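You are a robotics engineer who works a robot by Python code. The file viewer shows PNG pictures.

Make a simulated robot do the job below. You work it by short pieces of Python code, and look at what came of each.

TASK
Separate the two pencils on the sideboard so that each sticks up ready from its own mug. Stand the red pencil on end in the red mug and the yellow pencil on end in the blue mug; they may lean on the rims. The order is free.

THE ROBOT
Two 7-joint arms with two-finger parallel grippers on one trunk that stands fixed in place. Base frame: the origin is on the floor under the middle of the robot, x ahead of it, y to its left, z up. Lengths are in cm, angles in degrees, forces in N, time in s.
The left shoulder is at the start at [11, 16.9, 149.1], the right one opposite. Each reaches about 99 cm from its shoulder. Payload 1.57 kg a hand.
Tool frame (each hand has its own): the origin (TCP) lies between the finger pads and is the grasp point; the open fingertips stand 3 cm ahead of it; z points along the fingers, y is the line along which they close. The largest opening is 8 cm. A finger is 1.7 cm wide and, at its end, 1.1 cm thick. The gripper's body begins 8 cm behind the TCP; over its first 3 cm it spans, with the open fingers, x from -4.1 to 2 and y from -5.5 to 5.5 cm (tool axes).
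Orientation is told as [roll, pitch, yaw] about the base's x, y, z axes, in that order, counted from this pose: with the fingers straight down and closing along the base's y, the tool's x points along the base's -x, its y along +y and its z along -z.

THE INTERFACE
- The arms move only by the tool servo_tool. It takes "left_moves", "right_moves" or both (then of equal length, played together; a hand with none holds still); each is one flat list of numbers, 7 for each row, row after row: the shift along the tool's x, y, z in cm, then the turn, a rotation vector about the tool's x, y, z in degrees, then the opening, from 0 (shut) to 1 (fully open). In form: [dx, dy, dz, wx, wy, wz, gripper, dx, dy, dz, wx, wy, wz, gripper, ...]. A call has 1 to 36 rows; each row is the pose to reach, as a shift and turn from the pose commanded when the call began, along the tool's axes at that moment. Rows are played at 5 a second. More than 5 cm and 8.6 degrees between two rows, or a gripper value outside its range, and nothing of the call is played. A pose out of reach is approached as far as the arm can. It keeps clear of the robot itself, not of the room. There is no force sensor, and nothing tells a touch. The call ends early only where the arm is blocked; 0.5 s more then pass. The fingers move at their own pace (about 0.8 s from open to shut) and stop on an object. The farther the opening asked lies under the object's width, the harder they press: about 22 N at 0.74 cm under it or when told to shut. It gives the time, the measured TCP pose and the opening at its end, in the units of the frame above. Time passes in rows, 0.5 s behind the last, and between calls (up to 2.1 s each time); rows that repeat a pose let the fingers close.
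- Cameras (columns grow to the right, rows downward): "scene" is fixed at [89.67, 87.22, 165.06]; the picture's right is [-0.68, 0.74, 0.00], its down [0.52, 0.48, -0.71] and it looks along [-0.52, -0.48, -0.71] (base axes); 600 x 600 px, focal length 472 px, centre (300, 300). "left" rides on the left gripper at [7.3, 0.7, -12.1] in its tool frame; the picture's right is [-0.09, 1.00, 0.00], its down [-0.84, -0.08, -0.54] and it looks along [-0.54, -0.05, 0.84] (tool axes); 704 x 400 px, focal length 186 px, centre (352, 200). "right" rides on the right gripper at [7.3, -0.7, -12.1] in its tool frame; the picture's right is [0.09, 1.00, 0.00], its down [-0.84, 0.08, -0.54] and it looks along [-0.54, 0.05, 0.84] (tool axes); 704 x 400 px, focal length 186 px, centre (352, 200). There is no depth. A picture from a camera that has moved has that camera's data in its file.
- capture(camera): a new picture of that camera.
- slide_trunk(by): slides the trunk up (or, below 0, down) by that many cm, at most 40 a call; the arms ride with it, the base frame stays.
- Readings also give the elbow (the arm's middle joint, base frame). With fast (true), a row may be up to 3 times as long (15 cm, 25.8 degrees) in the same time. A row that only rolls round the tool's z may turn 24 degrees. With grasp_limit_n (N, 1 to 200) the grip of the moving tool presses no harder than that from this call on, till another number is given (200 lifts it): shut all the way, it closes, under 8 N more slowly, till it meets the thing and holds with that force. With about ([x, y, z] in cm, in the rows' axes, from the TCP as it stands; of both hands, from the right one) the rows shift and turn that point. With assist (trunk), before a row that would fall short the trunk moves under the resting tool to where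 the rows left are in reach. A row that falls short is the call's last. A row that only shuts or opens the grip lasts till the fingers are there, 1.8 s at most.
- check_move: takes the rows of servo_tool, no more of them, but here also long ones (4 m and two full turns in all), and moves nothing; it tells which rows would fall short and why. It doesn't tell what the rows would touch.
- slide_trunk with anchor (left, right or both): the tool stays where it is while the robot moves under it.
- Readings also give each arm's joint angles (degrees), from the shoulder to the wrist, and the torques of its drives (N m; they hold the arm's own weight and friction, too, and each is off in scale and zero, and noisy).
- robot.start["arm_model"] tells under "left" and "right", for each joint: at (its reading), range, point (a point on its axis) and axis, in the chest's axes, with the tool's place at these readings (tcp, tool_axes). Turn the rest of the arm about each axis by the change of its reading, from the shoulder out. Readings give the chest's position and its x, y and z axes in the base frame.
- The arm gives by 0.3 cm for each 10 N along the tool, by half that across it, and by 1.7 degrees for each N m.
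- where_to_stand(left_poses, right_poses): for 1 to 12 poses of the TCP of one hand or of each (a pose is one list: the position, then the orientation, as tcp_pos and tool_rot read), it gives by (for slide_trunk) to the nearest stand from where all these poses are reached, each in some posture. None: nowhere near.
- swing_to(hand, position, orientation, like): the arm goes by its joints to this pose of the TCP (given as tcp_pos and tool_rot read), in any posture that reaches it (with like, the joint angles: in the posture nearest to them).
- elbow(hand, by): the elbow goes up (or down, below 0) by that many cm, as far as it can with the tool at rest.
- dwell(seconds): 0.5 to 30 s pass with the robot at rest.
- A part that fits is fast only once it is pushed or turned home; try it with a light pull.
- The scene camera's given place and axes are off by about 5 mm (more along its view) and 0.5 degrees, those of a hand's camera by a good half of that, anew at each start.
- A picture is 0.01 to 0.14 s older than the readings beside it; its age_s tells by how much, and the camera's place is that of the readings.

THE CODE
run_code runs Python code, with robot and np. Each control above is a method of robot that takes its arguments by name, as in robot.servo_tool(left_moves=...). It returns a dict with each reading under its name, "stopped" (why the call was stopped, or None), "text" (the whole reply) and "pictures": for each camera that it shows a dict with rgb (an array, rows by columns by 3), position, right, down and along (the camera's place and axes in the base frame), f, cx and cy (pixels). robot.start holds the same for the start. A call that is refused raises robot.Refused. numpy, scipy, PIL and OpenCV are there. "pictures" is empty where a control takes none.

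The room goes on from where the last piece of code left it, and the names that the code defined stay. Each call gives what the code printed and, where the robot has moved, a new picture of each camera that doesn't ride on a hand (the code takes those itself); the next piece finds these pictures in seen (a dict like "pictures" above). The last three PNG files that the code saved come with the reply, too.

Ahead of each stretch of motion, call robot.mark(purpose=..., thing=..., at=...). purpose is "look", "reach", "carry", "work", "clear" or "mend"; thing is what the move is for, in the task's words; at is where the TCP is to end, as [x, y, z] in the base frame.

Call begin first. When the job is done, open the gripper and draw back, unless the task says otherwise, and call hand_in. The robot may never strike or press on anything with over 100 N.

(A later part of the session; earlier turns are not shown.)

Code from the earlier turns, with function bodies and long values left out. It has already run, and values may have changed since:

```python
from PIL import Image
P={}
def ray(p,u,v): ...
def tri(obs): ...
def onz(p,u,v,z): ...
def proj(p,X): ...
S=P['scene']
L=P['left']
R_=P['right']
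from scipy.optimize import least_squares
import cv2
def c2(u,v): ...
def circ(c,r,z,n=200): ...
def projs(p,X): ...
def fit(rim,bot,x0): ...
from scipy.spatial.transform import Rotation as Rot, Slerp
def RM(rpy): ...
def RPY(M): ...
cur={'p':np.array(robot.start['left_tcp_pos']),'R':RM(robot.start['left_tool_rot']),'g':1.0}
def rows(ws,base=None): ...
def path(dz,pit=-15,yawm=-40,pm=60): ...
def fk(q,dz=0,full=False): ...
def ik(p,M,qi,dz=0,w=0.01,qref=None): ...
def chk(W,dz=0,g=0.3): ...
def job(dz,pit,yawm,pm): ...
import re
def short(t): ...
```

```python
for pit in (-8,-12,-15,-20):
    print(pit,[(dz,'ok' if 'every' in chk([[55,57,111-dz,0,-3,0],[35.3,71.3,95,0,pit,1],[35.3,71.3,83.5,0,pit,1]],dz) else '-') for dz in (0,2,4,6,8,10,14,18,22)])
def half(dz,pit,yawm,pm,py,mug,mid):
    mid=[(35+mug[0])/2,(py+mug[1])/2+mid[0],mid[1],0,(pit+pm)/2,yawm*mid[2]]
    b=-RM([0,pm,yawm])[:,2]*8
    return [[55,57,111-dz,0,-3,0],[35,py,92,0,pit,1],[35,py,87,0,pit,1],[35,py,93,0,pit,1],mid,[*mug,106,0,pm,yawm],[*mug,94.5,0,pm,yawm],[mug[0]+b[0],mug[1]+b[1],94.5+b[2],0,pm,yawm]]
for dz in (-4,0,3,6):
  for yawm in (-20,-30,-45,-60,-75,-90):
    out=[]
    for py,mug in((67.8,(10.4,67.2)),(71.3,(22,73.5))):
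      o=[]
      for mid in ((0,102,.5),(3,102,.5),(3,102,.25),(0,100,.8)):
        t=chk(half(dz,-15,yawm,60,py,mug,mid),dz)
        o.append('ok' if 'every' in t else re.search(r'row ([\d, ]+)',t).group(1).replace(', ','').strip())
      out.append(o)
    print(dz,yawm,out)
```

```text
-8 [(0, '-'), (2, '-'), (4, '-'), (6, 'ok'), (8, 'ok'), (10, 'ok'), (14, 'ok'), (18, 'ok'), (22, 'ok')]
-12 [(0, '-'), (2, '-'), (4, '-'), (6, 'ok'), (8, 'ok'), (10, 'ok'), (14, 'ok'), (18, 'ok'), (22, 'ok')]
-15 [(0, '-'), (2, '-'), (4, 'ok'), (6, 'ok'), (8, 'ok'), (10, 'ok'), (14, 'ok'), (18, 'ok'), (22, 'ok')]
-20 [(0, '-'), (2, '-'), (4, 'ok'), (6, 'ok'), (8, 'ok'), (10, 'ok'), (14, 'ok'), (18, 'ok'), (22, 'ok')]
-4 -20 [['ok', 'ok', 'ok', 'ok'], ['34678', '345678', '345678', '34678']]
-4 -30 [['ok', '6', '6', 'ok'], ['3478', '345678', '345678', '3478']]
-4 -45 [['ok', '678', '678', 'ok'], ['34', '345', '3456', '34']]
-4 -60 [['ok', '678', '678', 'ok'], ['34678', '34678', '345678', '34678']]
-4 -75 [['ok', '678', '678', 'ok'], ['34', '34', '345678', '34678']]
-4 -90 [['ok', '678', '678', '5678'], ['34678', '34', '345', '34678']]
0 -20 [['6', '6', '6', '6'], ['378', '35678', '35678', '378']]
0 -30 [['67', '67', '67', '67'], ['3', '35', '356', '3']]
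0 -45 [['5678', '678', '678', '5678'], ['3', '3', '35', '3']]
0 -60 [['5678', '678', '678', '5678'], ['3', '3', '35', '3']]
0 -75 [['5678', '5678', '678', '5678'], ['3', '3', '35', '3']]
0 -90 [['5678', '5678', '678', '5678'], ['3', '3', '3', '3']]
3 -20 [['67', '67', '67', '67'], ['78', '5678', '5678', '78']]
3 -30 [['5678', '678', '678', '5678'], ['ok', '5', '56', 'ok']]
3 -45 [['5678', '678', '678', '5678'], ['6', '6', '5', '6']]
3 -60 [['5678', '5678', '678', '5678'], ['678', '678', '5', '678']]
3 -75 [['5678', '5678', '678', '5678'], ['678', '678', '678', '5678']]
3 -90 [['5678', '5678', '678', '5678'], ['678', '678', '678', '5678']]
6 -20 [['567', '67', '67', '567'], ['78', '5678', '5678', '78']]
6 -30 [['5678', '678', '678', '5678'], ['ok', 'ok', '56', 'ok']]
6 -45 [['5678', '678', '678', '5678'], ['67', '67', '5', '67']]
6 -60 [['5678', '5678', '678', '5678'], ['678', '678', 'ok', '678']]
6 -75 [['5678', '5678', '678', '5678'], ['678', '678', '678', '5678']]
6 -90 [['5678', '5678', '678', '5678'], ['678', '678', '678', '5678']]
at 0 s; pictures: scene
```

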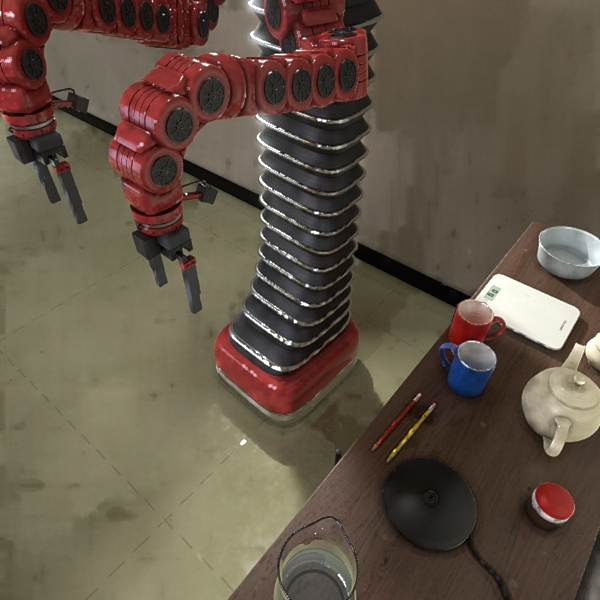

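```python
from scipy.interpolate import CubicSpline
from scipy.spatial.transform import RotationSpline
def smooth(W,start=None,vmax=4.2,wmax=7.5,nmin=3):
    # W: list of (p,R,g); returns rows along a smooth path
    s0=start or (cur['p'],cur['R'],cur['g'])
    A=[s0]+list(W)
    ps=np.array([a[0] for a in A],float);Rs=Rot.from_matrix(np.array([a[1] for a in A]));gs=np.array([a[2] for a in A])
    d=[max(np.linalg.norm(ps[i+1]-ps[i])/vmax,np.degrees((Rs[i+1]*Rs[i].inv()).magnitude())/wmax,1e-2) for i in range(len(A)-1)]
    u=np.r_[0,np.cumsum(d)]
    cp=CubicSpline(u,ps,bc_type='natural')
    rv=(Rs*Rs[0].inv()).as_rotvec();cr=CubicSpline(u,rv,bc_type='natural')
    n=max(nmin,int(np.ceil(u[-1]))+2)
    while True:
        v=np.minimum(1,np.minimum(np.arange(1,n+1)-.3,np.arange(n,0,-1)-.4)/2.5);t=np.cumsum(v)/v.sum()*u[-1]
        out=[(cp(x),(Rot.from_rotvec(cr(x))*Rs[0]).as_matrix(),float(np.interp(x,u,gs))) for x in t]
        B=[s0]+out
        if all(np.linalg.norm(B[i+1][0]-B[i][0])<=min(4.9,vmax*1.1) and np.degrees(Rot.from_matrix(B[i+1][1]@B[i][1].T).magnitude())<=min(8.4,wmax*1.1) for i in range(n)): return out
        n+=1
def wp(q,g): return (np.array(q[:3],float),RM(q[3:]),g)
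def seq(tg,tp,tp2,pit,pm,y1,y2):
    W=[[55,57,110,0,-3,0],[35.3,67.8,98,0,pit,1],[35.3,67.8,83.6-tg,0,pit,1]]
    def pl(mug,py,yawm,tp):
        b=-RM([0,pm,yawm])[:,2]*7
        return [[(35+mug[0])/2,(py+mug[1])/2,103-tp,0,(pit+pm)/2,yawm*.5],[*mug,106-tp,0,pm,yawm],[*mug,94.5-tp,0,pm,yawm],[mug[0]+b[0],mug[1]+b[1],94.5+b[2]-tp,0,pm,yawm]]
    W+=pl((10.0,67.5),67.8,y1,tp)
    W+=[[26,68,103-tp,0,25,y1/2],[35.3,71.3,91-tg,0,pit,1],[35.3,71.3,83.6-tg,0,pit,1]]
    W+=pl((21.7,73.8),71.3,y2,tp2)
    return W
for tg,tp,tp2 in((-8,4,0),(-8,6,2),(-8,8,4),(-10,6,-2)):
  for y1,y2 in((-30,-35),(-40,-45),(-50,-55)):
    print(tg,tp,tp2,y1,y2,short(chk(seq(tg,tp,tp2,-10,62,y1,y2))))
```

```text
-8 4 0 -30 -35 row 5 (row 5: joint 2, 3 at its end; short by 5.2 cm and 16.0 degrees; another posture of the arm reaches the 
-8 4 0 -40 -45 row 5, 6, 7, 8 (row 5: joint 2, 3 at its end; short by 10.5 cm and 33.0 degrees; another posture of the arm re
-8 4 0 -50 -55 row 5, 6, 7, 8, 12, 13 (row 5: joint 2, 3 at its end; short by 12.4 cm and 41.0 degrees; another posture of th
-8 6 2 -30 -35 row 5 (row 5: joint 3, 4 at its end; short by 1.5 cm and 5.0 degrees; another posture of the arm reaches the l
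-8 6 2 -40 -45 row 5, 6 (row 5: joint 2, 3, 4 at its end; short by 7.9 cm and 24.0 degrees; another posture of the arm reache
-8 6 2 -50 -55 row 5, 6, 7, 8, 12 (row 5: joint 2, 3 at its end; short by 10.8 cm and 36.0 degrees; another posture of the ar
-8 8 4 -30 -35 row 13, 14 (row 13: the arm can't take that pose from this posture; short by 2.0 cm and 0.0 degrees; another p
-8 8 4 -40 -45 row 5, 6 (row 5: joint 2, 3, 4 at its end; short by 5.5 cm and 17.0 degrees; another posture of the arm reache
-8 8 4 -50 -55 row 5, 6, 7, 8, 12 (row 5: joint 2, 3, 4 at its end; short by 8.6 cm and 29.0 degrees; another posture of the 
-10 6 -2 -30 -35 row 5 (row 5: joint 3, 4 at its end; short by 1.5 cm and 5.0 degrees; another posture of the arm reaches the l
-10 6 -2 -40 -45 row 5, 6, 12 (row 5: joint 2, 3, 4 at its end; short by 7.9 cm and 24.0 degrees; another posture of the arm re
-10 6 -2 -50 -55 row 5, 6, 7, 8, 12, 13, 14 (row 5: joint 2, 3 at its end; short by 10.8 cm and 36.0 degrees; another posture o
at 0 s; pictures: scene
```

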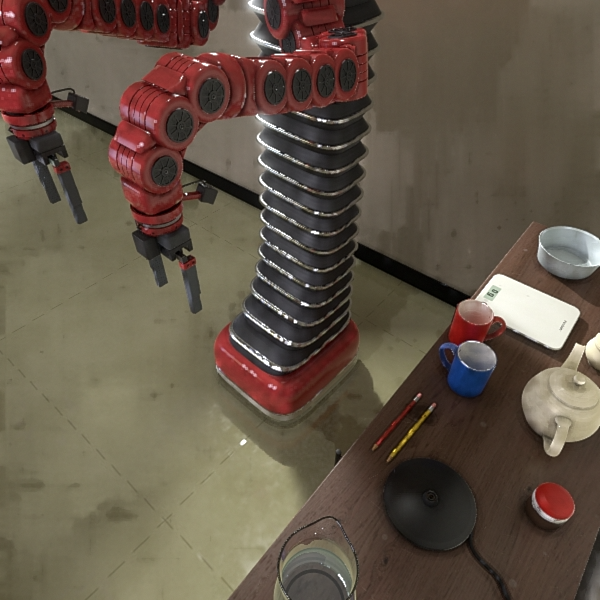

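```python
for tg,tp,tp2 in((-8,6,0),(-8,7.5,1)):
  for y1,y2 in((-15,-30),(-20,-35),(-25,-40),(-30,-35)):
    print(tg,tp,tp2,y1,y2,short(chk(seq(tg,tp,tp2,-10,62,y1,y2))))
pa=smooth([wp([55,57,110,0,-3,0],0.6),wp([35.3,67.8,98,0,-10,1],0.29)])
print(len(pa),[tuple(a[0].round(0)) for a in pa])
print(robot.check_move(left_moves=rows(pa))['text'])
```

```text
-8 6 0 -15 -30 row 13 (row 13: the arm can't take that pose from this posture; short by 1.0 cm and 0.0 degrees; another postu
-8 6 0 -20 -35 every row is in reach
-8 6 0 -25 -40 every row is in reach
-8 6 0 -30 -35 row 5 (row 5: joint 3, 4 at its end; short by 1.5 cm and 5.0 degrees; another posture of the arm reaches the l
-8 7.5 1 -15 -30 row 13, 14 (row 13: the arm can't take that pose from this posture; short by 2.2 cm and 0.0 degrees; another p
-8 7.5 1 -20 -35 every row is in reach
-8 7.5 1 -25 -40 every row is in reach
-8 7.5 1 -30 -35 every row is in reach
14 [(np.float64(62.0), np.float64(37.0), np.float64(113.0)), (np.float64(61.0), np.float64(40.0), np.float64(113.0)), (np.float64(60.0), np.float64(44.0), np.float64(113.0)), (np.float64(59.0), np.float64(48.0), np.float64(112.0)), (np.float64(58.0), np.float64(52.0), np.float64(112.0)), (np.float64(56.0), np.float64(55.0), np.float64(111.0)), (np.float64(54.0), np.float64(58.0), np.float64(110.0)), (np.float64(52.0), np.float64(60.0), np.float64(108.0)), (np.float64(49.0), np.float64(62.0), np.float64(106.0)), (np.float64(46.0), np.float64(64.0), np.float64(104.0)), (np.float64(42.0), np.float64(65.0), np.float64(102.0)), (np.float64(39.0), np.float64(67.0), np.float64(100.0)), (np.float64(36.0), np.float64(68.0), np.float64(99.0)), (np.float64(35.0), np.float64(68.0), np.float64(98.0))]
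every row is in reach
at 0 s; pictures: scene
```

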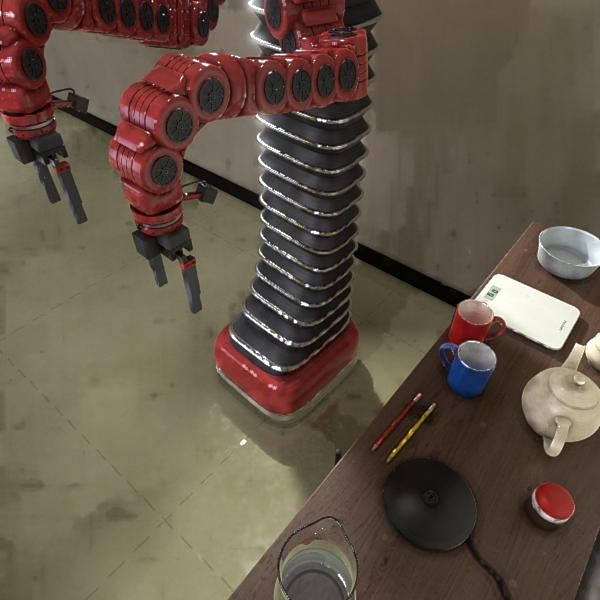

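```python
def show(r): print({k:r[k] for k in ('stopped','time','left_tcp_pos','left_tool_rot','left_opening','left_joint angles','left_elbow','chest position') if k in r})
def go(pa,**kw):
    r=robot.servo_tool(left_moves=rows(pa),**kw)
    cur['p'],cur['R'],cur['g']=np.array(pa[-1][0]),pa[-1][1],pa[-1][2]
    show(r);print('cmd',cur['p'].round(2),RPY(cur['R']).round(1))
    return r
def snap(name,cam='left',k=2):
    r=robot.capture(camera=cam);p=r['pictures'][cam];P[name]=p
    h,w=p['rgb'].shape[:2]
    Image.fromarray(p['rgb']).resize((w*k,h*k),Image.LANCZOS).save(name+'.png');return p
robot.mark(purpose='reach',thing='red pencil',at=[35.3,67.8,83.6])
r1=go(pa)
print(r1['text'])
A1=snap('a1')
```

```text
{'stopped': None, 'time': 4.1, 'left_tcp_pos': [35.02, 67.73, 98.28], 'left_tool_rot': [-0.2, -10.0, 0.8], 'left_opening': 2.38, 'left_joint angles': [115.6, 30.0, -31.1, -3.3, 8.4, -23.5, -55.0], 'left_elbow': [18.96, 53.18, 130.48], 'chest position': [0.2, 0.37, 140.59]}
cmd [35.3 67.8 98. ] [  0. -10.   1.]
time: 4.1
left_tcp_pos: [35.02, 67.73, 98.28]
left_tool_rot: [-0.2, -10.0, 0.8]
left_opening: 2.38
left_joint angles: [115.6, 30.0, -31.1, -3.3, 8.4, -23.5, -55.0]
left_joint torques: [-0.4, 10.03, 0.33, 3.53, 0.23, 0.03, -0.13]
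left_elbow: [18.96, 53.18, 130.48]
right_tcp_pos: [65.79, 11.19, 120.68]
right_tool_rot: [0.0, 0.1, 0.0]
right_opening: 8.0
right_joint angles: [-27.1, 35.8, 0.0, 0.8, 0.1, -36.7, 27.2]
right_joint torques: [-0.48, 16.5, 0.0, 3.24, 0.12, 0.14, 0.08]
right_elbow: [48.0, 2.03, 144.8]
left joints allow a turn about the tool's z of: [110.0, -250.0]
trunk travel left (down, up): [-80.5, 8.5]
chest position: [0.2, 0.37, 140.59]
chest axes: [[1.0, 0.0, -0.0024], [0.0, 1.0, -0.002], [0.0024, 0.002, 1.0]]
at 4 s; pictures: scene, a1.png
```

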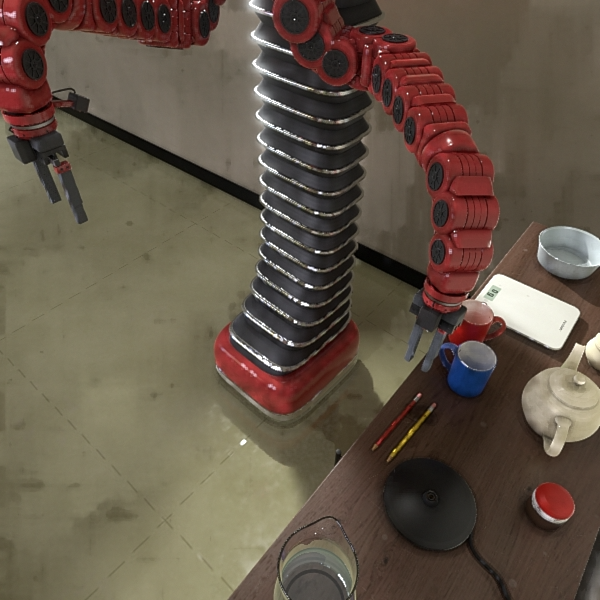

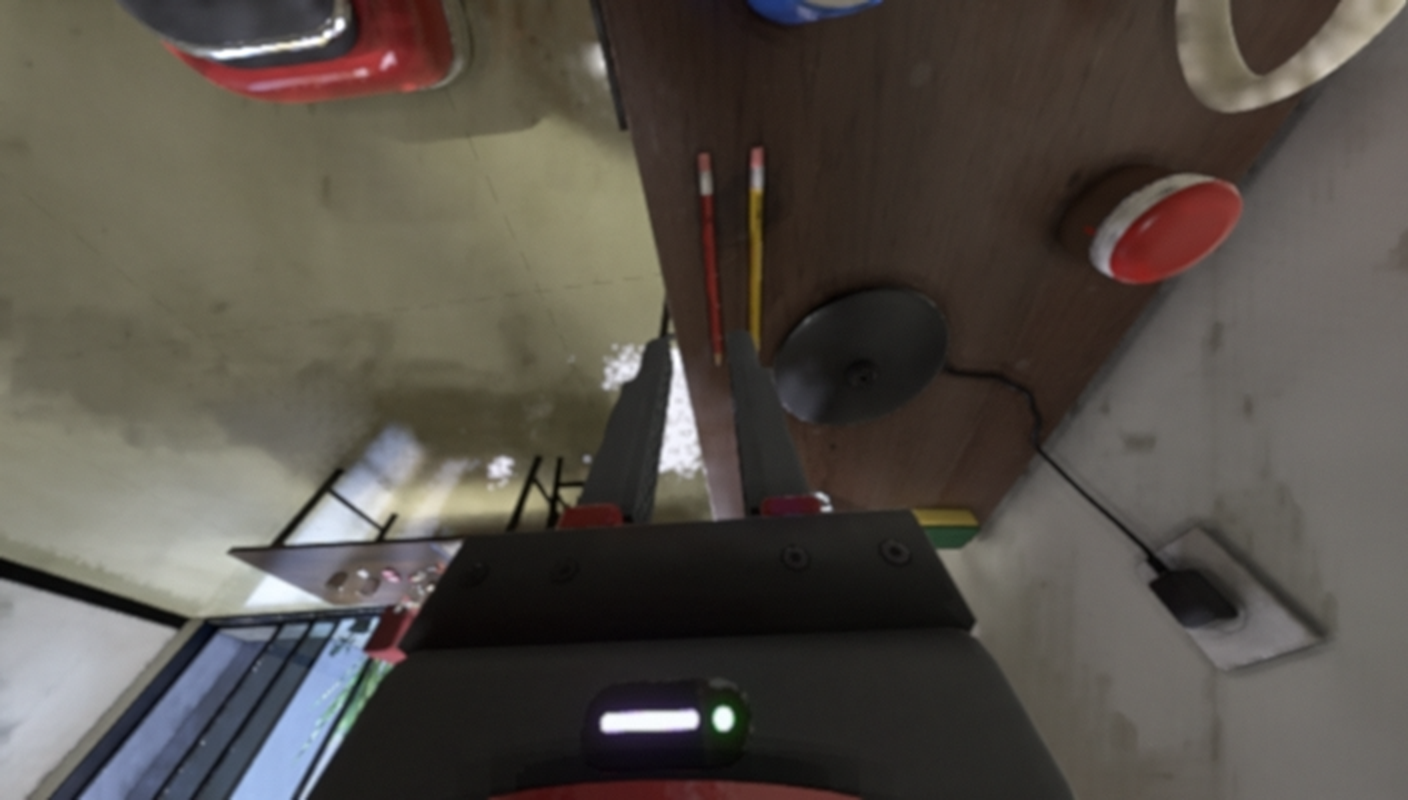

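```python
def crop(p,box,k,name,marks=()):
    im=Image.fromarray(p['rgb']).crop(box).resize(((box[2]-box[0])*k,(box[3]-box[1])*k),Image.BICUBIC)
    a=np.array(im).copy()
    for m in marks:
        for u,v in projs(p,np.atleast_2d(m)): cv2.circle(a,(int(round((u-box[0])*k)),int(round((v-box[1])*k))),2,(0,255,0),-1)
    Image.fromarray(a).save(name)
print(tri([(S,420.4,393.4),(A1,352,76.5)]),tri([(S,372.6,450.6),(A1,359.3,183)]),tri([(S,434.8,403.4),(A1,378.5,73.5)]))
for z in (80.5,81,81.5): print(z,onz(A1,352,76.5,z).round(2),onz(A1,359.3,183,z).round(2),onz(A1,378.5,73.5,z).round(2))
def tool(r,v): return np.array(r['left_tcp_pos'])+RM(r['left_tool_rot'])@np.array(v)
mk=[tool(r1,[sx*.85,sy*1.19,3]) for sx in(1,-1) for sy in (1,-1)]
crop(A1,(300,60,420,210),8,'c1.png',mk)
crop(seen['scene'],(380,290,480,420),8,'c2.png',mk)
```

```text
(array([30.52, 67.86, 80.23]), [0.37, 0.37]) (array([48.02, 68.06, 80.31]), [0.21, 0.21]) (array([30.5 , 71.36, 80.16]), [0.34, 0.34])
80.5 [30.38 68.22 80.5 ] [47.81 68.26 80.5 ] [30.33 71.64 80.5 ]
81 [30.3  68.22 81.  ] [47.42 68.26 81.  ] [30.25 71.58 81.  ]
81.5 [30.22 68.22 81.5 ] [47.03 68.26 81.5 ] [30.17 71.52 81.5 ]
at 4 s; pictures: c1.png, c2.png
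```

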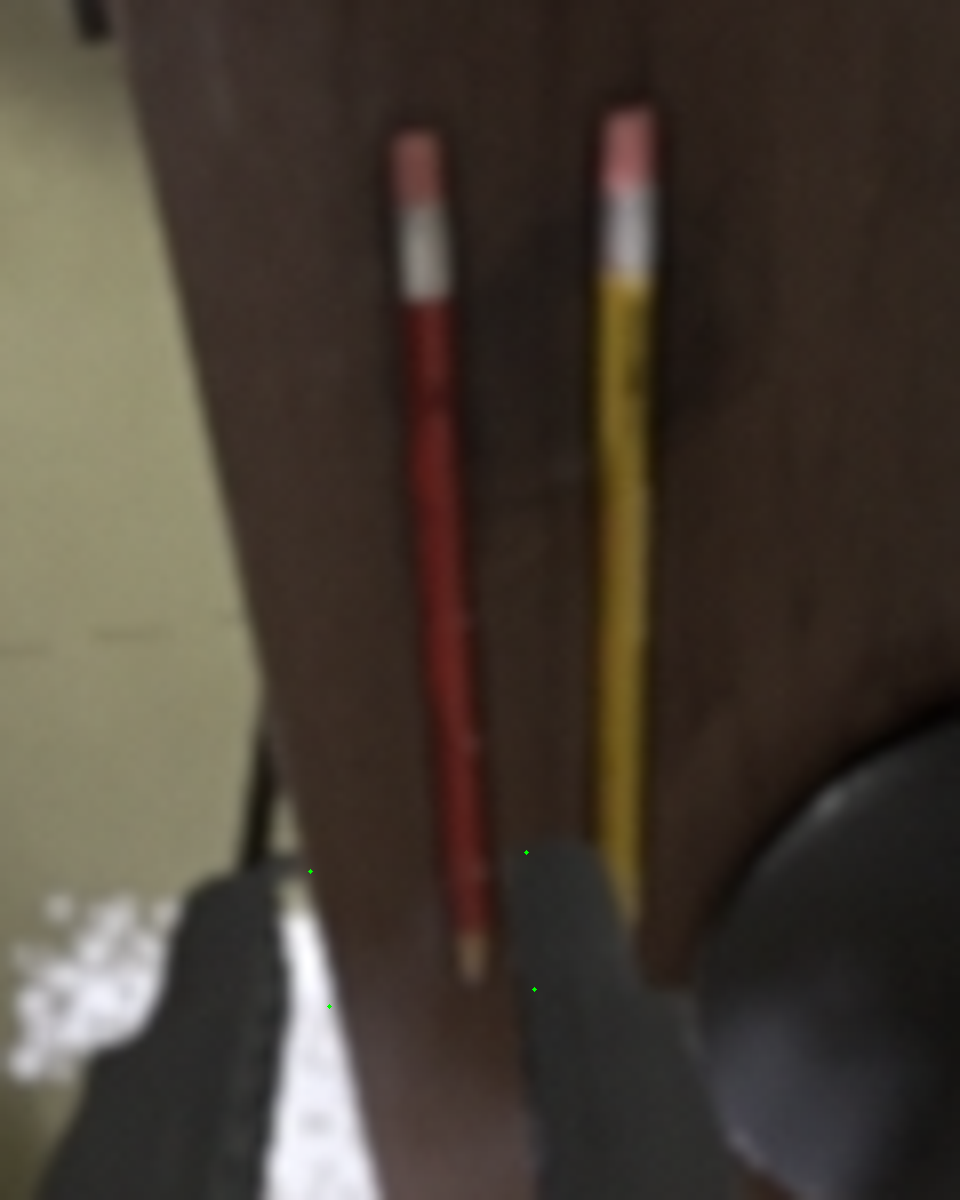

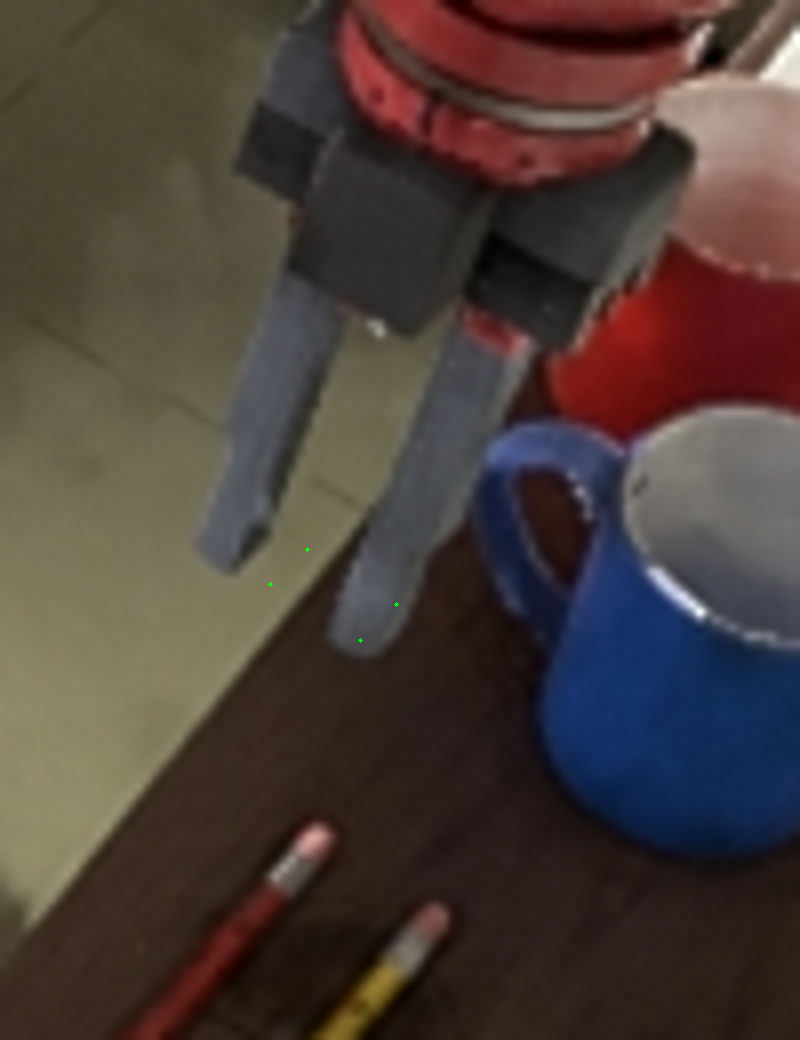

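```python
def trunk(by):
    r=robot.slide_trunk(by=by);cur['p']=cur['p']+[0,0,by];show(r);print('cmd',cur['p'].round(2));return r
r2=trunk(-8)
A2=snap('a2')
S1=P['s1']=seen['scene']
mk=[tool(r2,[sx*.85,sy*1.19,3]) for sx in(1,-1) for sy in (1,-1)]
crop(A2,(300,80,420,230),8,'c1.png',mk)
print({k:v for k,v in A2.items() if k!='rgb'})
```

```text
{'stopped': None, 'time': 5.7, 'left_tcp_pos': [35.1, 67.73, 90.24], 'left_tool_rot': [-0.3, -10.0, 0.8], 'left_opening': 2.38, 'left_joint angles': [115.0, 29.9, -30.7, -3.4, 8.3, -23.4, -55.2], 'left_elbow': [19.38, 53.39, 122.96], 'chest position': [0.18, 0.33, 132.83]}
cmd [35.3 67.8 90. ]
{'position': array([ 25.74,  68.18, 101.02]), 'right': array([0.077 , 0.9969, 0.0142]), 'down': array([ 0.7316, -0.0661,  0.6785]), 'along': array([ 0.6773, -0.0419, -0.7345]), 'f': 186.5, 'cx': 352.0, 'cy': 200.0, 'age_s': 0.027}
at 6 s; pictures: scene, a2.png, c1.png
```

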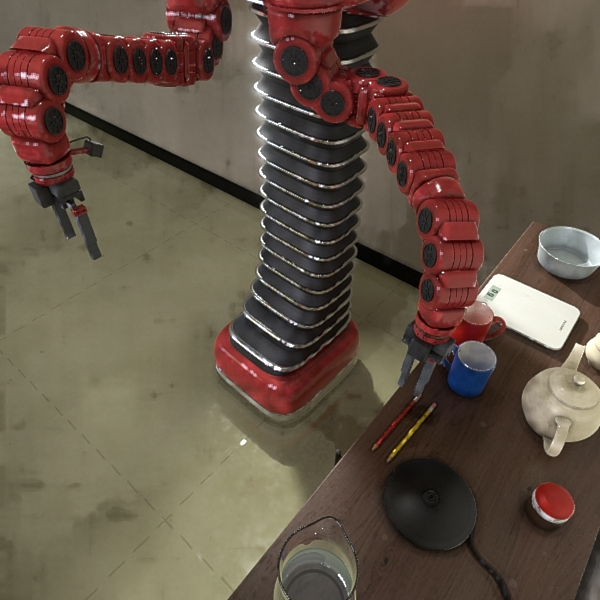

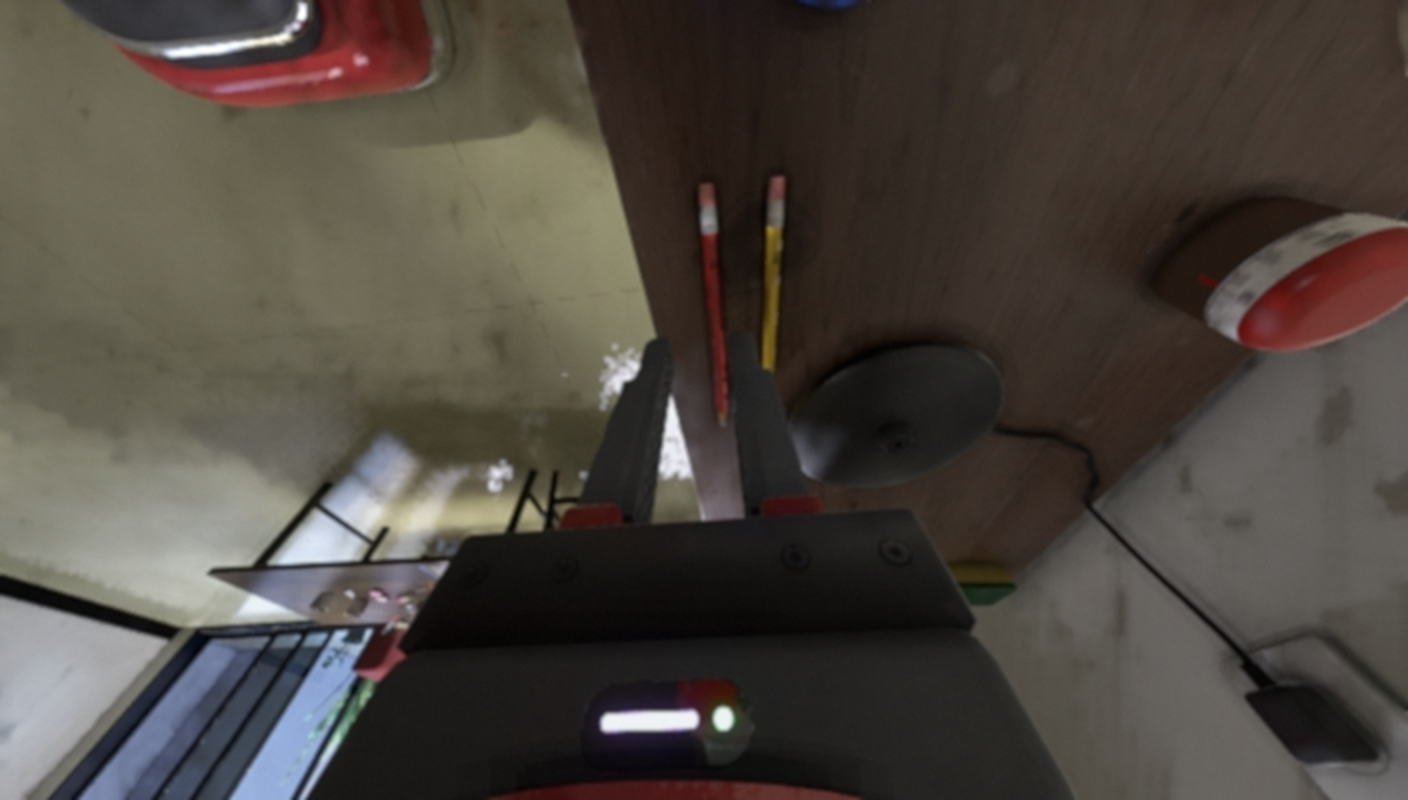

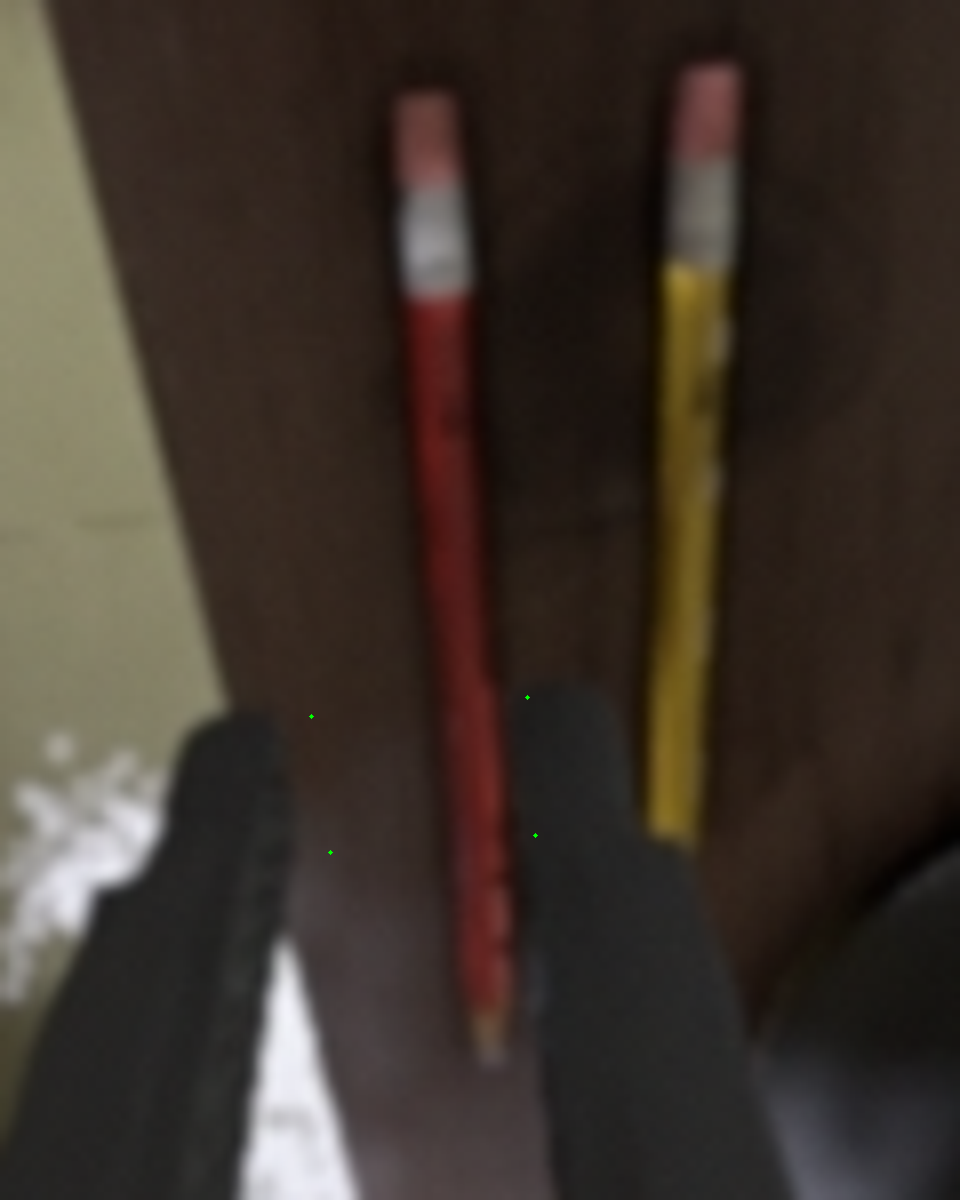

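```python
F={'r_end':((352,76.25),(353.25,91.5)),'r_fer':((353.5,97.9),(355,117.1)),'r_wood':((358.75,176.9),(360.9,206.5)),'y_end':((378.75,73.4),(388.75,87.9)),'y_fer':((378.1,95),(387.25,113)),'spot':((460,36),(501.5,39.5))}
for k,(a,b) in F.items(): print(k,tri([(A1,*a),(A2,*b)]))
# plane height by photometric match
def warp(p,z,xs,ys):
    X,Y=np.meshgrid(xs,ys);uv=projs(p,np.c_[X.ravel(),Y.ravel(),np.full(X.size,z)])-0.5
    g=cv2.cvtColor(p['rgb'],cv2.COLOR_RGB2GRAY).astype(np.float32)
    return cv2.remap(g,uv[:,0].reshape(X.shape).astype(np.float32),uv[:,1].reshape(X.shape).astype(np.float32),cv2.INTER_CUBIC)
def ncc(a,b):
    a=cv2.GaussianBlur(a,(0,0),1.5)-cv2.GaussianBlur(a,(0,0),8);b=cv2.GaussianBlur(b,(0,0),1.5)-cv2.GaussianBlur(b,(0,0),8)
    return (a*b).sum()/np.sqrt((a*a).sum()*(b*b).sum())
for xs,ys in ((np.arange(28,39,.1),np.arange(74,88,.1)),(np.arange(28,38,.1),np.arange(66,74,.1))):
    zs=np.arange(79.5,82.5,.1);sc=[ncc(warp(A1,z,xs,ys),warp(A2,z,xs,ys)) for z in zs];print(zs[np.argmax(sc)].round(2),max(sc))
mk=[tool(robot.start,[sx*.85,sy*4,3]) for sx in(1,-1) for sy in (1,-1)]
crop(L,(270,140,440,270),7,'c1.png',mk)
mk=[tool(r2,[sx*.85,sy*1.19,3]) for sx in(1,-1) for sy in (1,-1)]
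crop(A2,(270,140,440,270),7,'c2.png',mk)
```

```text
r_end (array([30.43, 68.23, 80.03]), [0.01, 0.01])
r_fer (array([33.35, 68.24, 78.72]), [0.01, 0.01])
r_wood (array([46.9 , 68.26, 79.75]), [0.02, 0.02])
y_end (array([30.35, 71.71, 80.27]), [0.01, 0.01])
y_fer (array([33.21, 71.89, 78.79]), [0.06, 0.06])
spot (array([27.46, 81.09, 80.3 ]), [0.02, 0.02])
79.8 0.86235416
80.9 0.9547164
at 6 s; pictures: c1.png, c2.png
```

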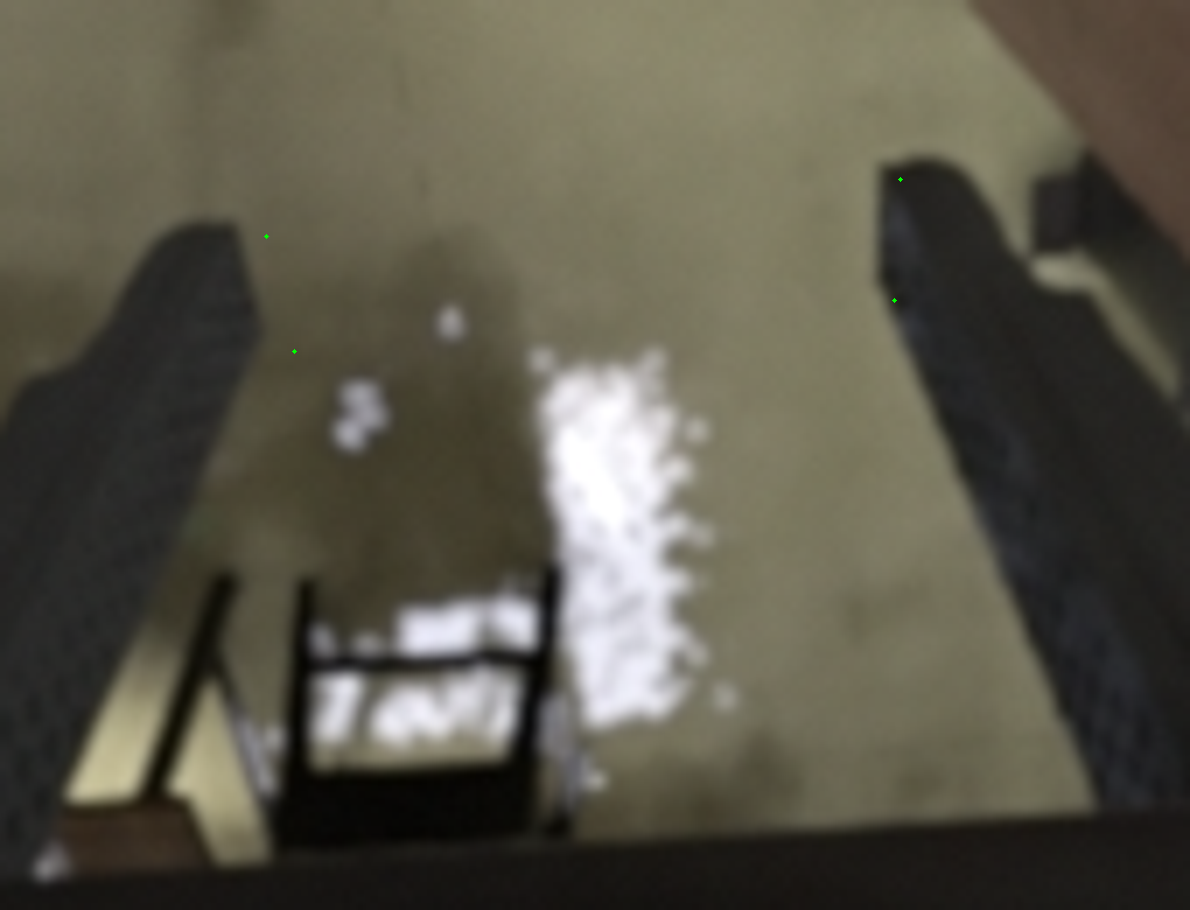

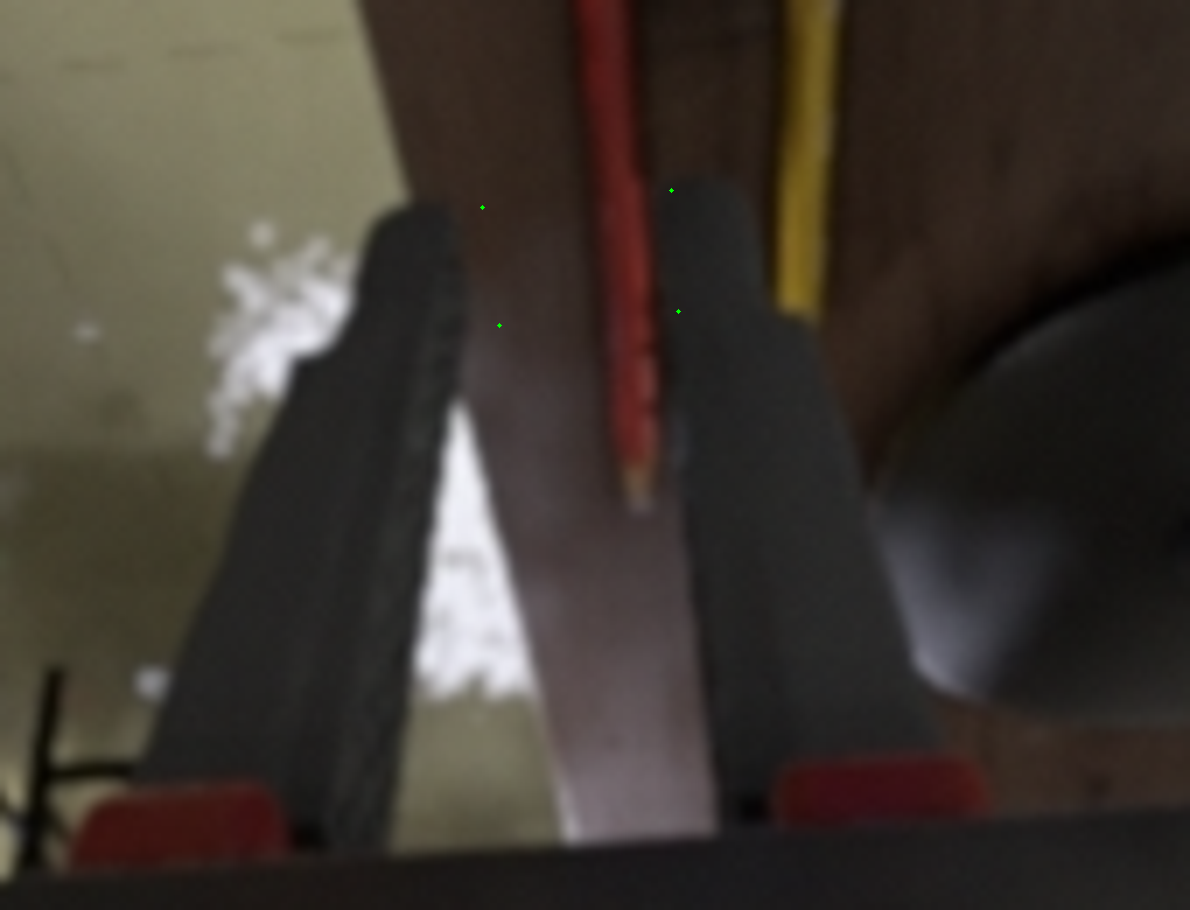

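```python
S2=P['s2']=robot.capture(camera='scene')['pictures']['scene']
def fing(r,side='left'):
    p=np.array(r[side+'_tcp_pos']);M=RM(r[side+'_tool_rot']);o=r[side+'_opening']/2
    return [p+M@np.array([sx*.85,sy*(o+t),3]) for sx in(1,-1) for sy in (1,-1) for t in (0,1.1)]
crop(S2,(360,350,460,470),10,'c1.png',fing(r2))
crop(S,(140,250,220,330),10,'c2.png',fing(robot.start))
crop(R_,(600,0,704,110),9,'c3.png')
```

```text
at 6 s; pictures: c1.png, c2.png, c3.png
```

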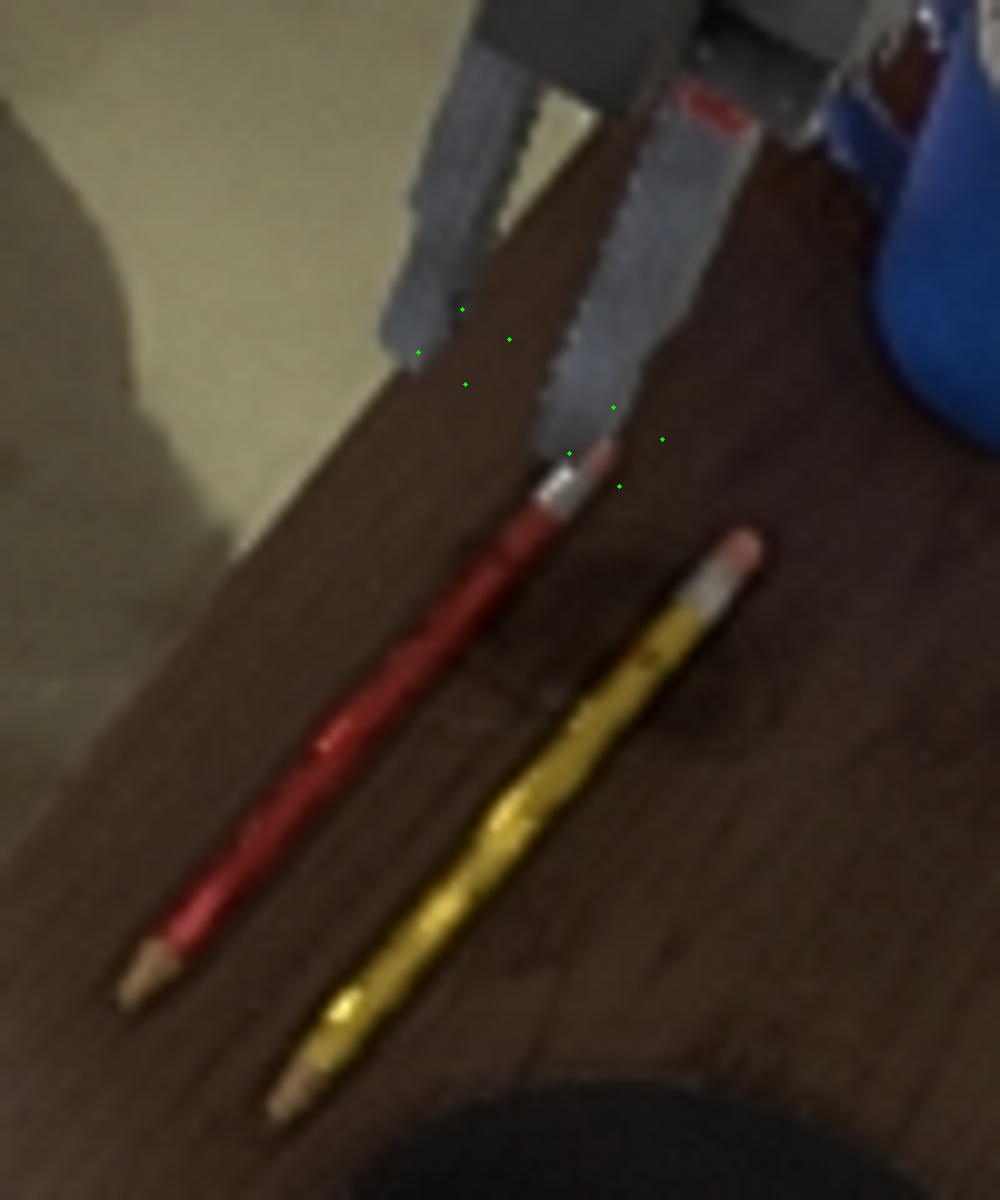

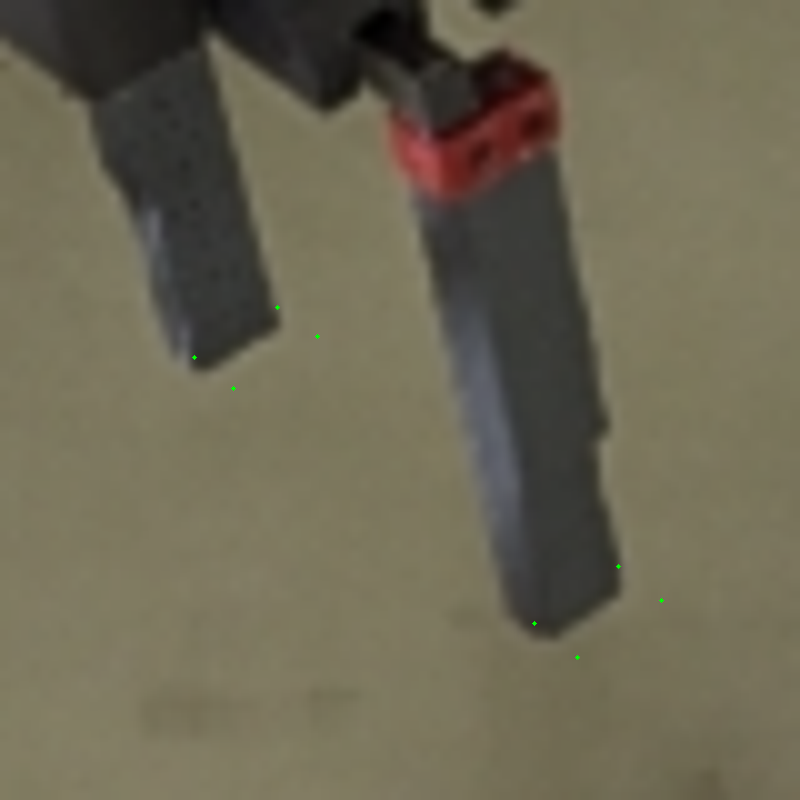

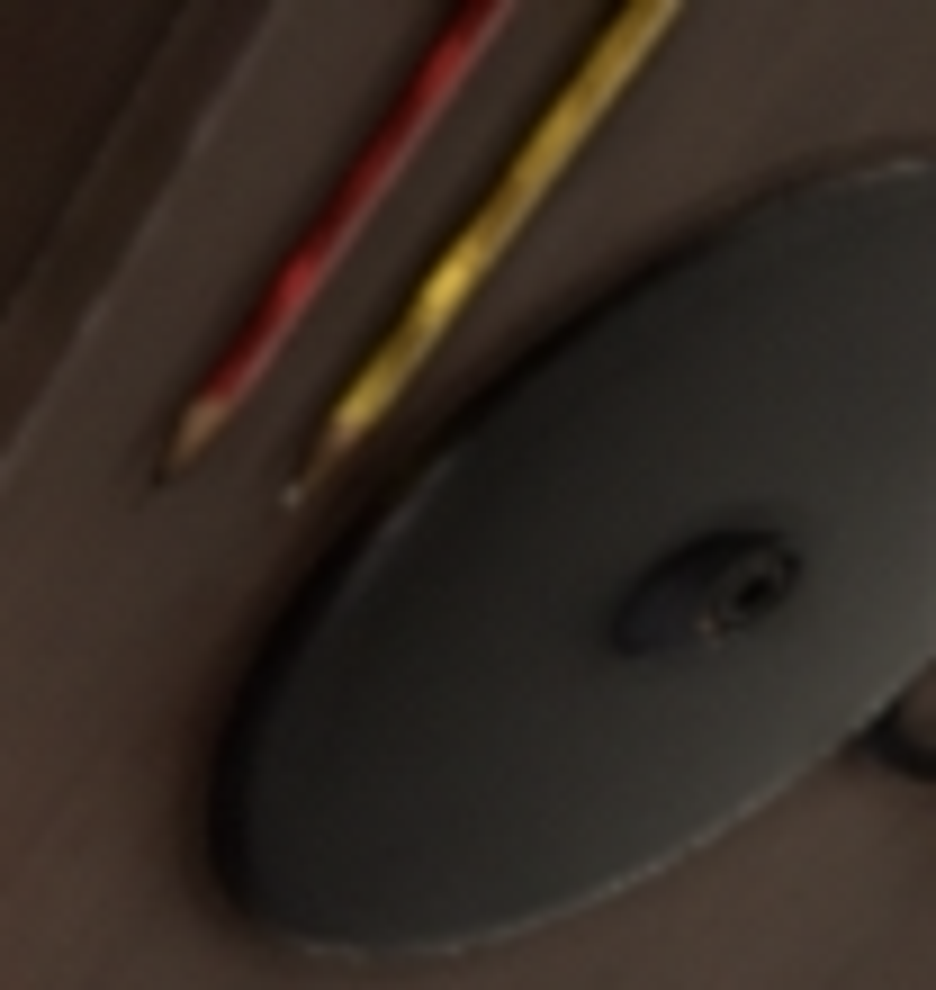

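```python
def adj(p,x):
    # x: shift in camera axes (cm) and turn in camera axes (deg)
    B=np.array([p['right'],p['down'],p['along']]).T
    B2=B@Rot.from_rotvec(x[3:6],degrees=True).as_matrix()
    q=dict(p);q['position']=np.array(p['position'])+B@x[:3];q['right'],q['down'],q['along']=B2.T;return q
cams={'S':(S,'s',None),'L':(L,'l',0),'R':(R_,'r',None),'A1':(A1,'l',1),'A2':(A2,'l',2)}
def cc(o,k,u,v): return (o[0]+u/k,o[1]+v/k)
obs={ # points on the pencils' axis height (+dz)
 'r_end':{'S':(420.2,393.7),'A1':(352,76.25),'A2':(353.25,91.5)},
 'y_end':{'S':cc((360,350),10,752,536),'A1':(378.75,73.4),'A2':(388.75,87.9)},
 'r_fer':{'S':cc((360,350),10,547,508),'A1':(353.5,97.9),'A2':(355,117.1)},
 'y_fer':{'S':cc((360,350),10,694,612),'A1':(378.1,95),'A2':(387.25,113)},
 'r_wood':{'S':cc((360,350),10,168,947),'A1':(358.75,176.9),'A2':(360.9,206.5),'R':cc((600,0),9,212,402)},
 'y_wood':{'S':cc((360,350),10,315,1065),'R':cc((600,0),9,347,425)},
 'r_tip':{'S':cc((360,350),10,124,1003),'A1':(359.1,183),'L':(531,11.5),'R':cc((600,0),9,172,468)},
 'y_tip':{'S':cc((360,350),10,274,1120),'L':(551,11),'R':cc((600,0),9,305,485)},
 'spot':{'S':cc((330,270),5,765,770),'A1':(460,36),'A2':(501.5,39.5)},
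 'kb':{'S':(431,496),'A1':(431.5,187.5),'A2':(449,218.5),'R':cc((600,0),9,757,588),'L':(622.5,5)},
}
dzs={'r_end':.55,'y_end':.55,'r_fer':.7,'y_fer':.7,'r_wood':.65,'y_wood':.65,'r_tip':.42,'y_tip':.42,'spot':0,'kb':None}
names=list(obs)
st=robot.start
fobs=[('S',0,st,[.85,-4,3],cc((140,250),10,281,324)),('S',0,st,[-.85,-4,3],cc((140,250),10,200,373)),('S',0,st,[.85,5.0,3],cc((140,250),10,621,592)),('S',0,st,[-.85,5.0,3],cc((140,250),10,545,640)),
      ('S',2,r2,[-.85,-1.19,3],cc((360,350),10,415,372)),('S',2,r2,[-.85,-2.2,3],cc((360,350),10,380,343)),('S',2,r2,[-.85,1.19,3],cc((360,350),10,532,447)),
      ('L',0,st,[.85,-4.07,3],cc((270,140),7,237,223)),('L',0,st,[.85,4.07,3],cc((270,140),7,880,162)),('L',0,st,[-.85,-4.07,3],cc((270,140),7,261,330)),('L',0,st,[-.85,4.07,3],cc((270,140),7,878,283)),
      ('A2',2,r2,[.85,-1.26,3],cc((270,140),7,452,203)),('A2',2,r2,[.85,1.26,3],cc((270,140),7,658,183))]
rd=[st,r1,r2]
def unpack(x): return {'s':x[0:6],'l':x[6:12],'r':x[12:18]},x[18:36].reshape(3,6),x[36],x[37:].reshape(-1,3)
def posefix(p,i,N):
    if i is None: return p
    c=np.array(rd[i]['left_tcp_pos']);D=Rot.from_rotvec(N[i,3:],degrees=True).as_matrix();q=dict(p)
    q['position']=c+N[i,:3]+D@(p['position']-c)
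    for k in('right','down','along'): q[k]=D@p[k]
    return q
def res(x):
    O,N,zt,X=unpack(x);C={k:posefix(adj(p,O[o]),i,N) for k,(p,o,i) in cams.items()};r=[]
    for j,n in enumerate(names):
        for c,uv in obs[n].items(): r+=list((proj(C[c],X[j])-uv)/0.6)
        if dzs[n] is not None: r.append((X[j,2]-zt-dzs[n])/0.1)
    for c,i,rr,v,uv in fobs:
        D=Rot.from_rotvec(N[i,3:],degrees=True).as_matrix()
        w=np.array(rr['left_tcp_pos'])+N[i,:3]+D@RM(rr['left_tool_rot'])@np.array(v)
        r+=list((proj(C[c],w)-uv)/0.7)
    r+=list(O['s']/[.4,.4,.7,.4,.4,.4])+list(O['l']/[.25,.25,.3,.3,.3,.3])+list(O['r']/[.3,.3,.3,.3,.3,.3])+list((N/[.07,.07,.07,.1,.1,.1]).ravel())
    return np.array(r)
X0=np.array([onz(S,*obs[n]['S'],80.7) for n in names])
sol=least_squares(res,np.r_[np.zeros(36),80.3,X0.ravel()],loss='soft_l1',f_scale=1.5)
O,N,zt,X=unpack(sol.x);cov=np.linalg.inv(sol.jac.T@sol.jac)
print('zt',zt,np.sqrt(cov[36,36]),'rms',np.sqrt((sol.fun**2).mean()))
print({k:v.round(2) for k,v in O.items()});print(N.round(2))
for n,x in zip(names,X): print(n,x.round(2))
print(sol.fun.round(1))
```

```text
zt 79.95061401052037 0.13093568945278572 rms 0.7138249634953862
{'s': array([ 0.18, -0.09, -0.34, -0.16,  0.31, -0.16]), 'l': array([ 0.26,  0.2 , -0.01,  0.1 ,  0.12, -0.06]), 'r': array([ 0.06, -0.04,  0.08,  0.02, -0.13, -0.16])}
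[[-0.01 -0.01 -0.   -0.02  0.03  0.04]
 [-0.01  0.02 -0.04  0.01  0.02 -0.02]
 [ 0.02 -0.01  0.04  0.   -0.03 -0.  ]]
r_end [30.5  68.5  80.51]
y_end [30.46 71.99 80.5 ]
r_fer [32.93 68.53 80.66]
y_fer [32.84 71.97 80.59]
r_wood [46.44 68.54 80.54]
y_wood [46.51 72.   80.56]
r_tip [47.73 68.6  80.46]
y_tip [47.79 72.1  80.41]
spot [27.61 81.64 79.97]
kb [48.6  81.9  82.49]
[ 0.8  0.4 -0.3  0.5 -0.2 -0.3  0.1 -0.2 -0.1 -0.1  0.5  0.2 -0.4 -0.
 -0.2  0.2 -0.2 -0.7  0.1  0.4  0.1 -0.7 -1.1  0.3 -1.   0.3  0.9 -0.6
 -0.8  0.8 -0.3 -0.3 -0.4  0.1  1.5  0.1 -0.6 -1.1  0.4  0.7 -0.3 -0.4
  0.2 -0.3  0.2 -1.8 -0.2  0.4 -0.   0.6  0.9 -0.2  0.3  0.5 -2.  -1.2
  1.2  0.4  0.7 -0.   0.3  1.2 -0.5 -0.8  0.2  2.  -0.1  0.3 -0.2 -0.1
  2.4 -0.8 -3.  -0.4  0.3  0.5  0.1  0.2  0.4  0.4 -1.  -0.7  0.3  0.9
  0.1 -0.3  0.1 -1.  -0.8  0.1 -0.1  0.3  0.8  1.2  1.8 -0.2  0.9  0.3
 -1.8 -0.9 -1.3  0.4 -0.2 -0.5 -0.4  0.8 -0.4  1.   0.8 -0.   0.3  0.4
 -0.2  0.2 -0.1  0.3  0.1 -0.4 -0.5 -0.2 -0.2 -0.  -0.2  0.3  0.4 -0.1
  0.2 -0.5  0.1  0.2 -0.2  0.3 -0.1  0.6  0.  -0.3 -0. ]
at 6 s; pictures: none, as the robot has not moved
```

```python
OL,OS=O['l'].copy(),O['s'].copy()
pa=smooth([wp([35.3,68.55,86.5,0.2,-10,0.4],0.29),wp([35.3,68.6,82.95,0.2,-10,0.4],0.29)],vmax=2.0)
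print(len(pa),robot.check_move(left_moves=rows(pa))['text'])
r3=go(pa)
A3=snap('a3');S3=P['s3']=robot.capture(camera='scene')['pictures']['scene']
pen=[[x,68.54,80.4] for x in (30.5,33,35.6,40,46.4)]
crop(adj(A3,OL),(290,90,440,260),7,'c1.png',fing(r3)+pen)
crop(adj(S3,OS),(360,350,460,470),10,'c2.png',fing(r3))
```

```text
6 every row is in reach
{'stopped': None, 'time': 7.3, 'left_tcp_pos': [35.14, 68.33, 83.09], 'left_tool_rot': [0.0, -10.3, 0.1], 'left_opening': 2.38, 'left_joint angles': [103.8, 26.4, -22.2, -3.1, 1.6, -21.5, -60.6], 'left_elbow': [20.78, 54.11, 117.32], 'chest position': [0.21, 0.35, 132.82]}
cmd [35.3  68.6  82.95] [  0.2 -10.    0.4]
at 7 s; pictures: scene, a3.png, c1.png, c2.png
```

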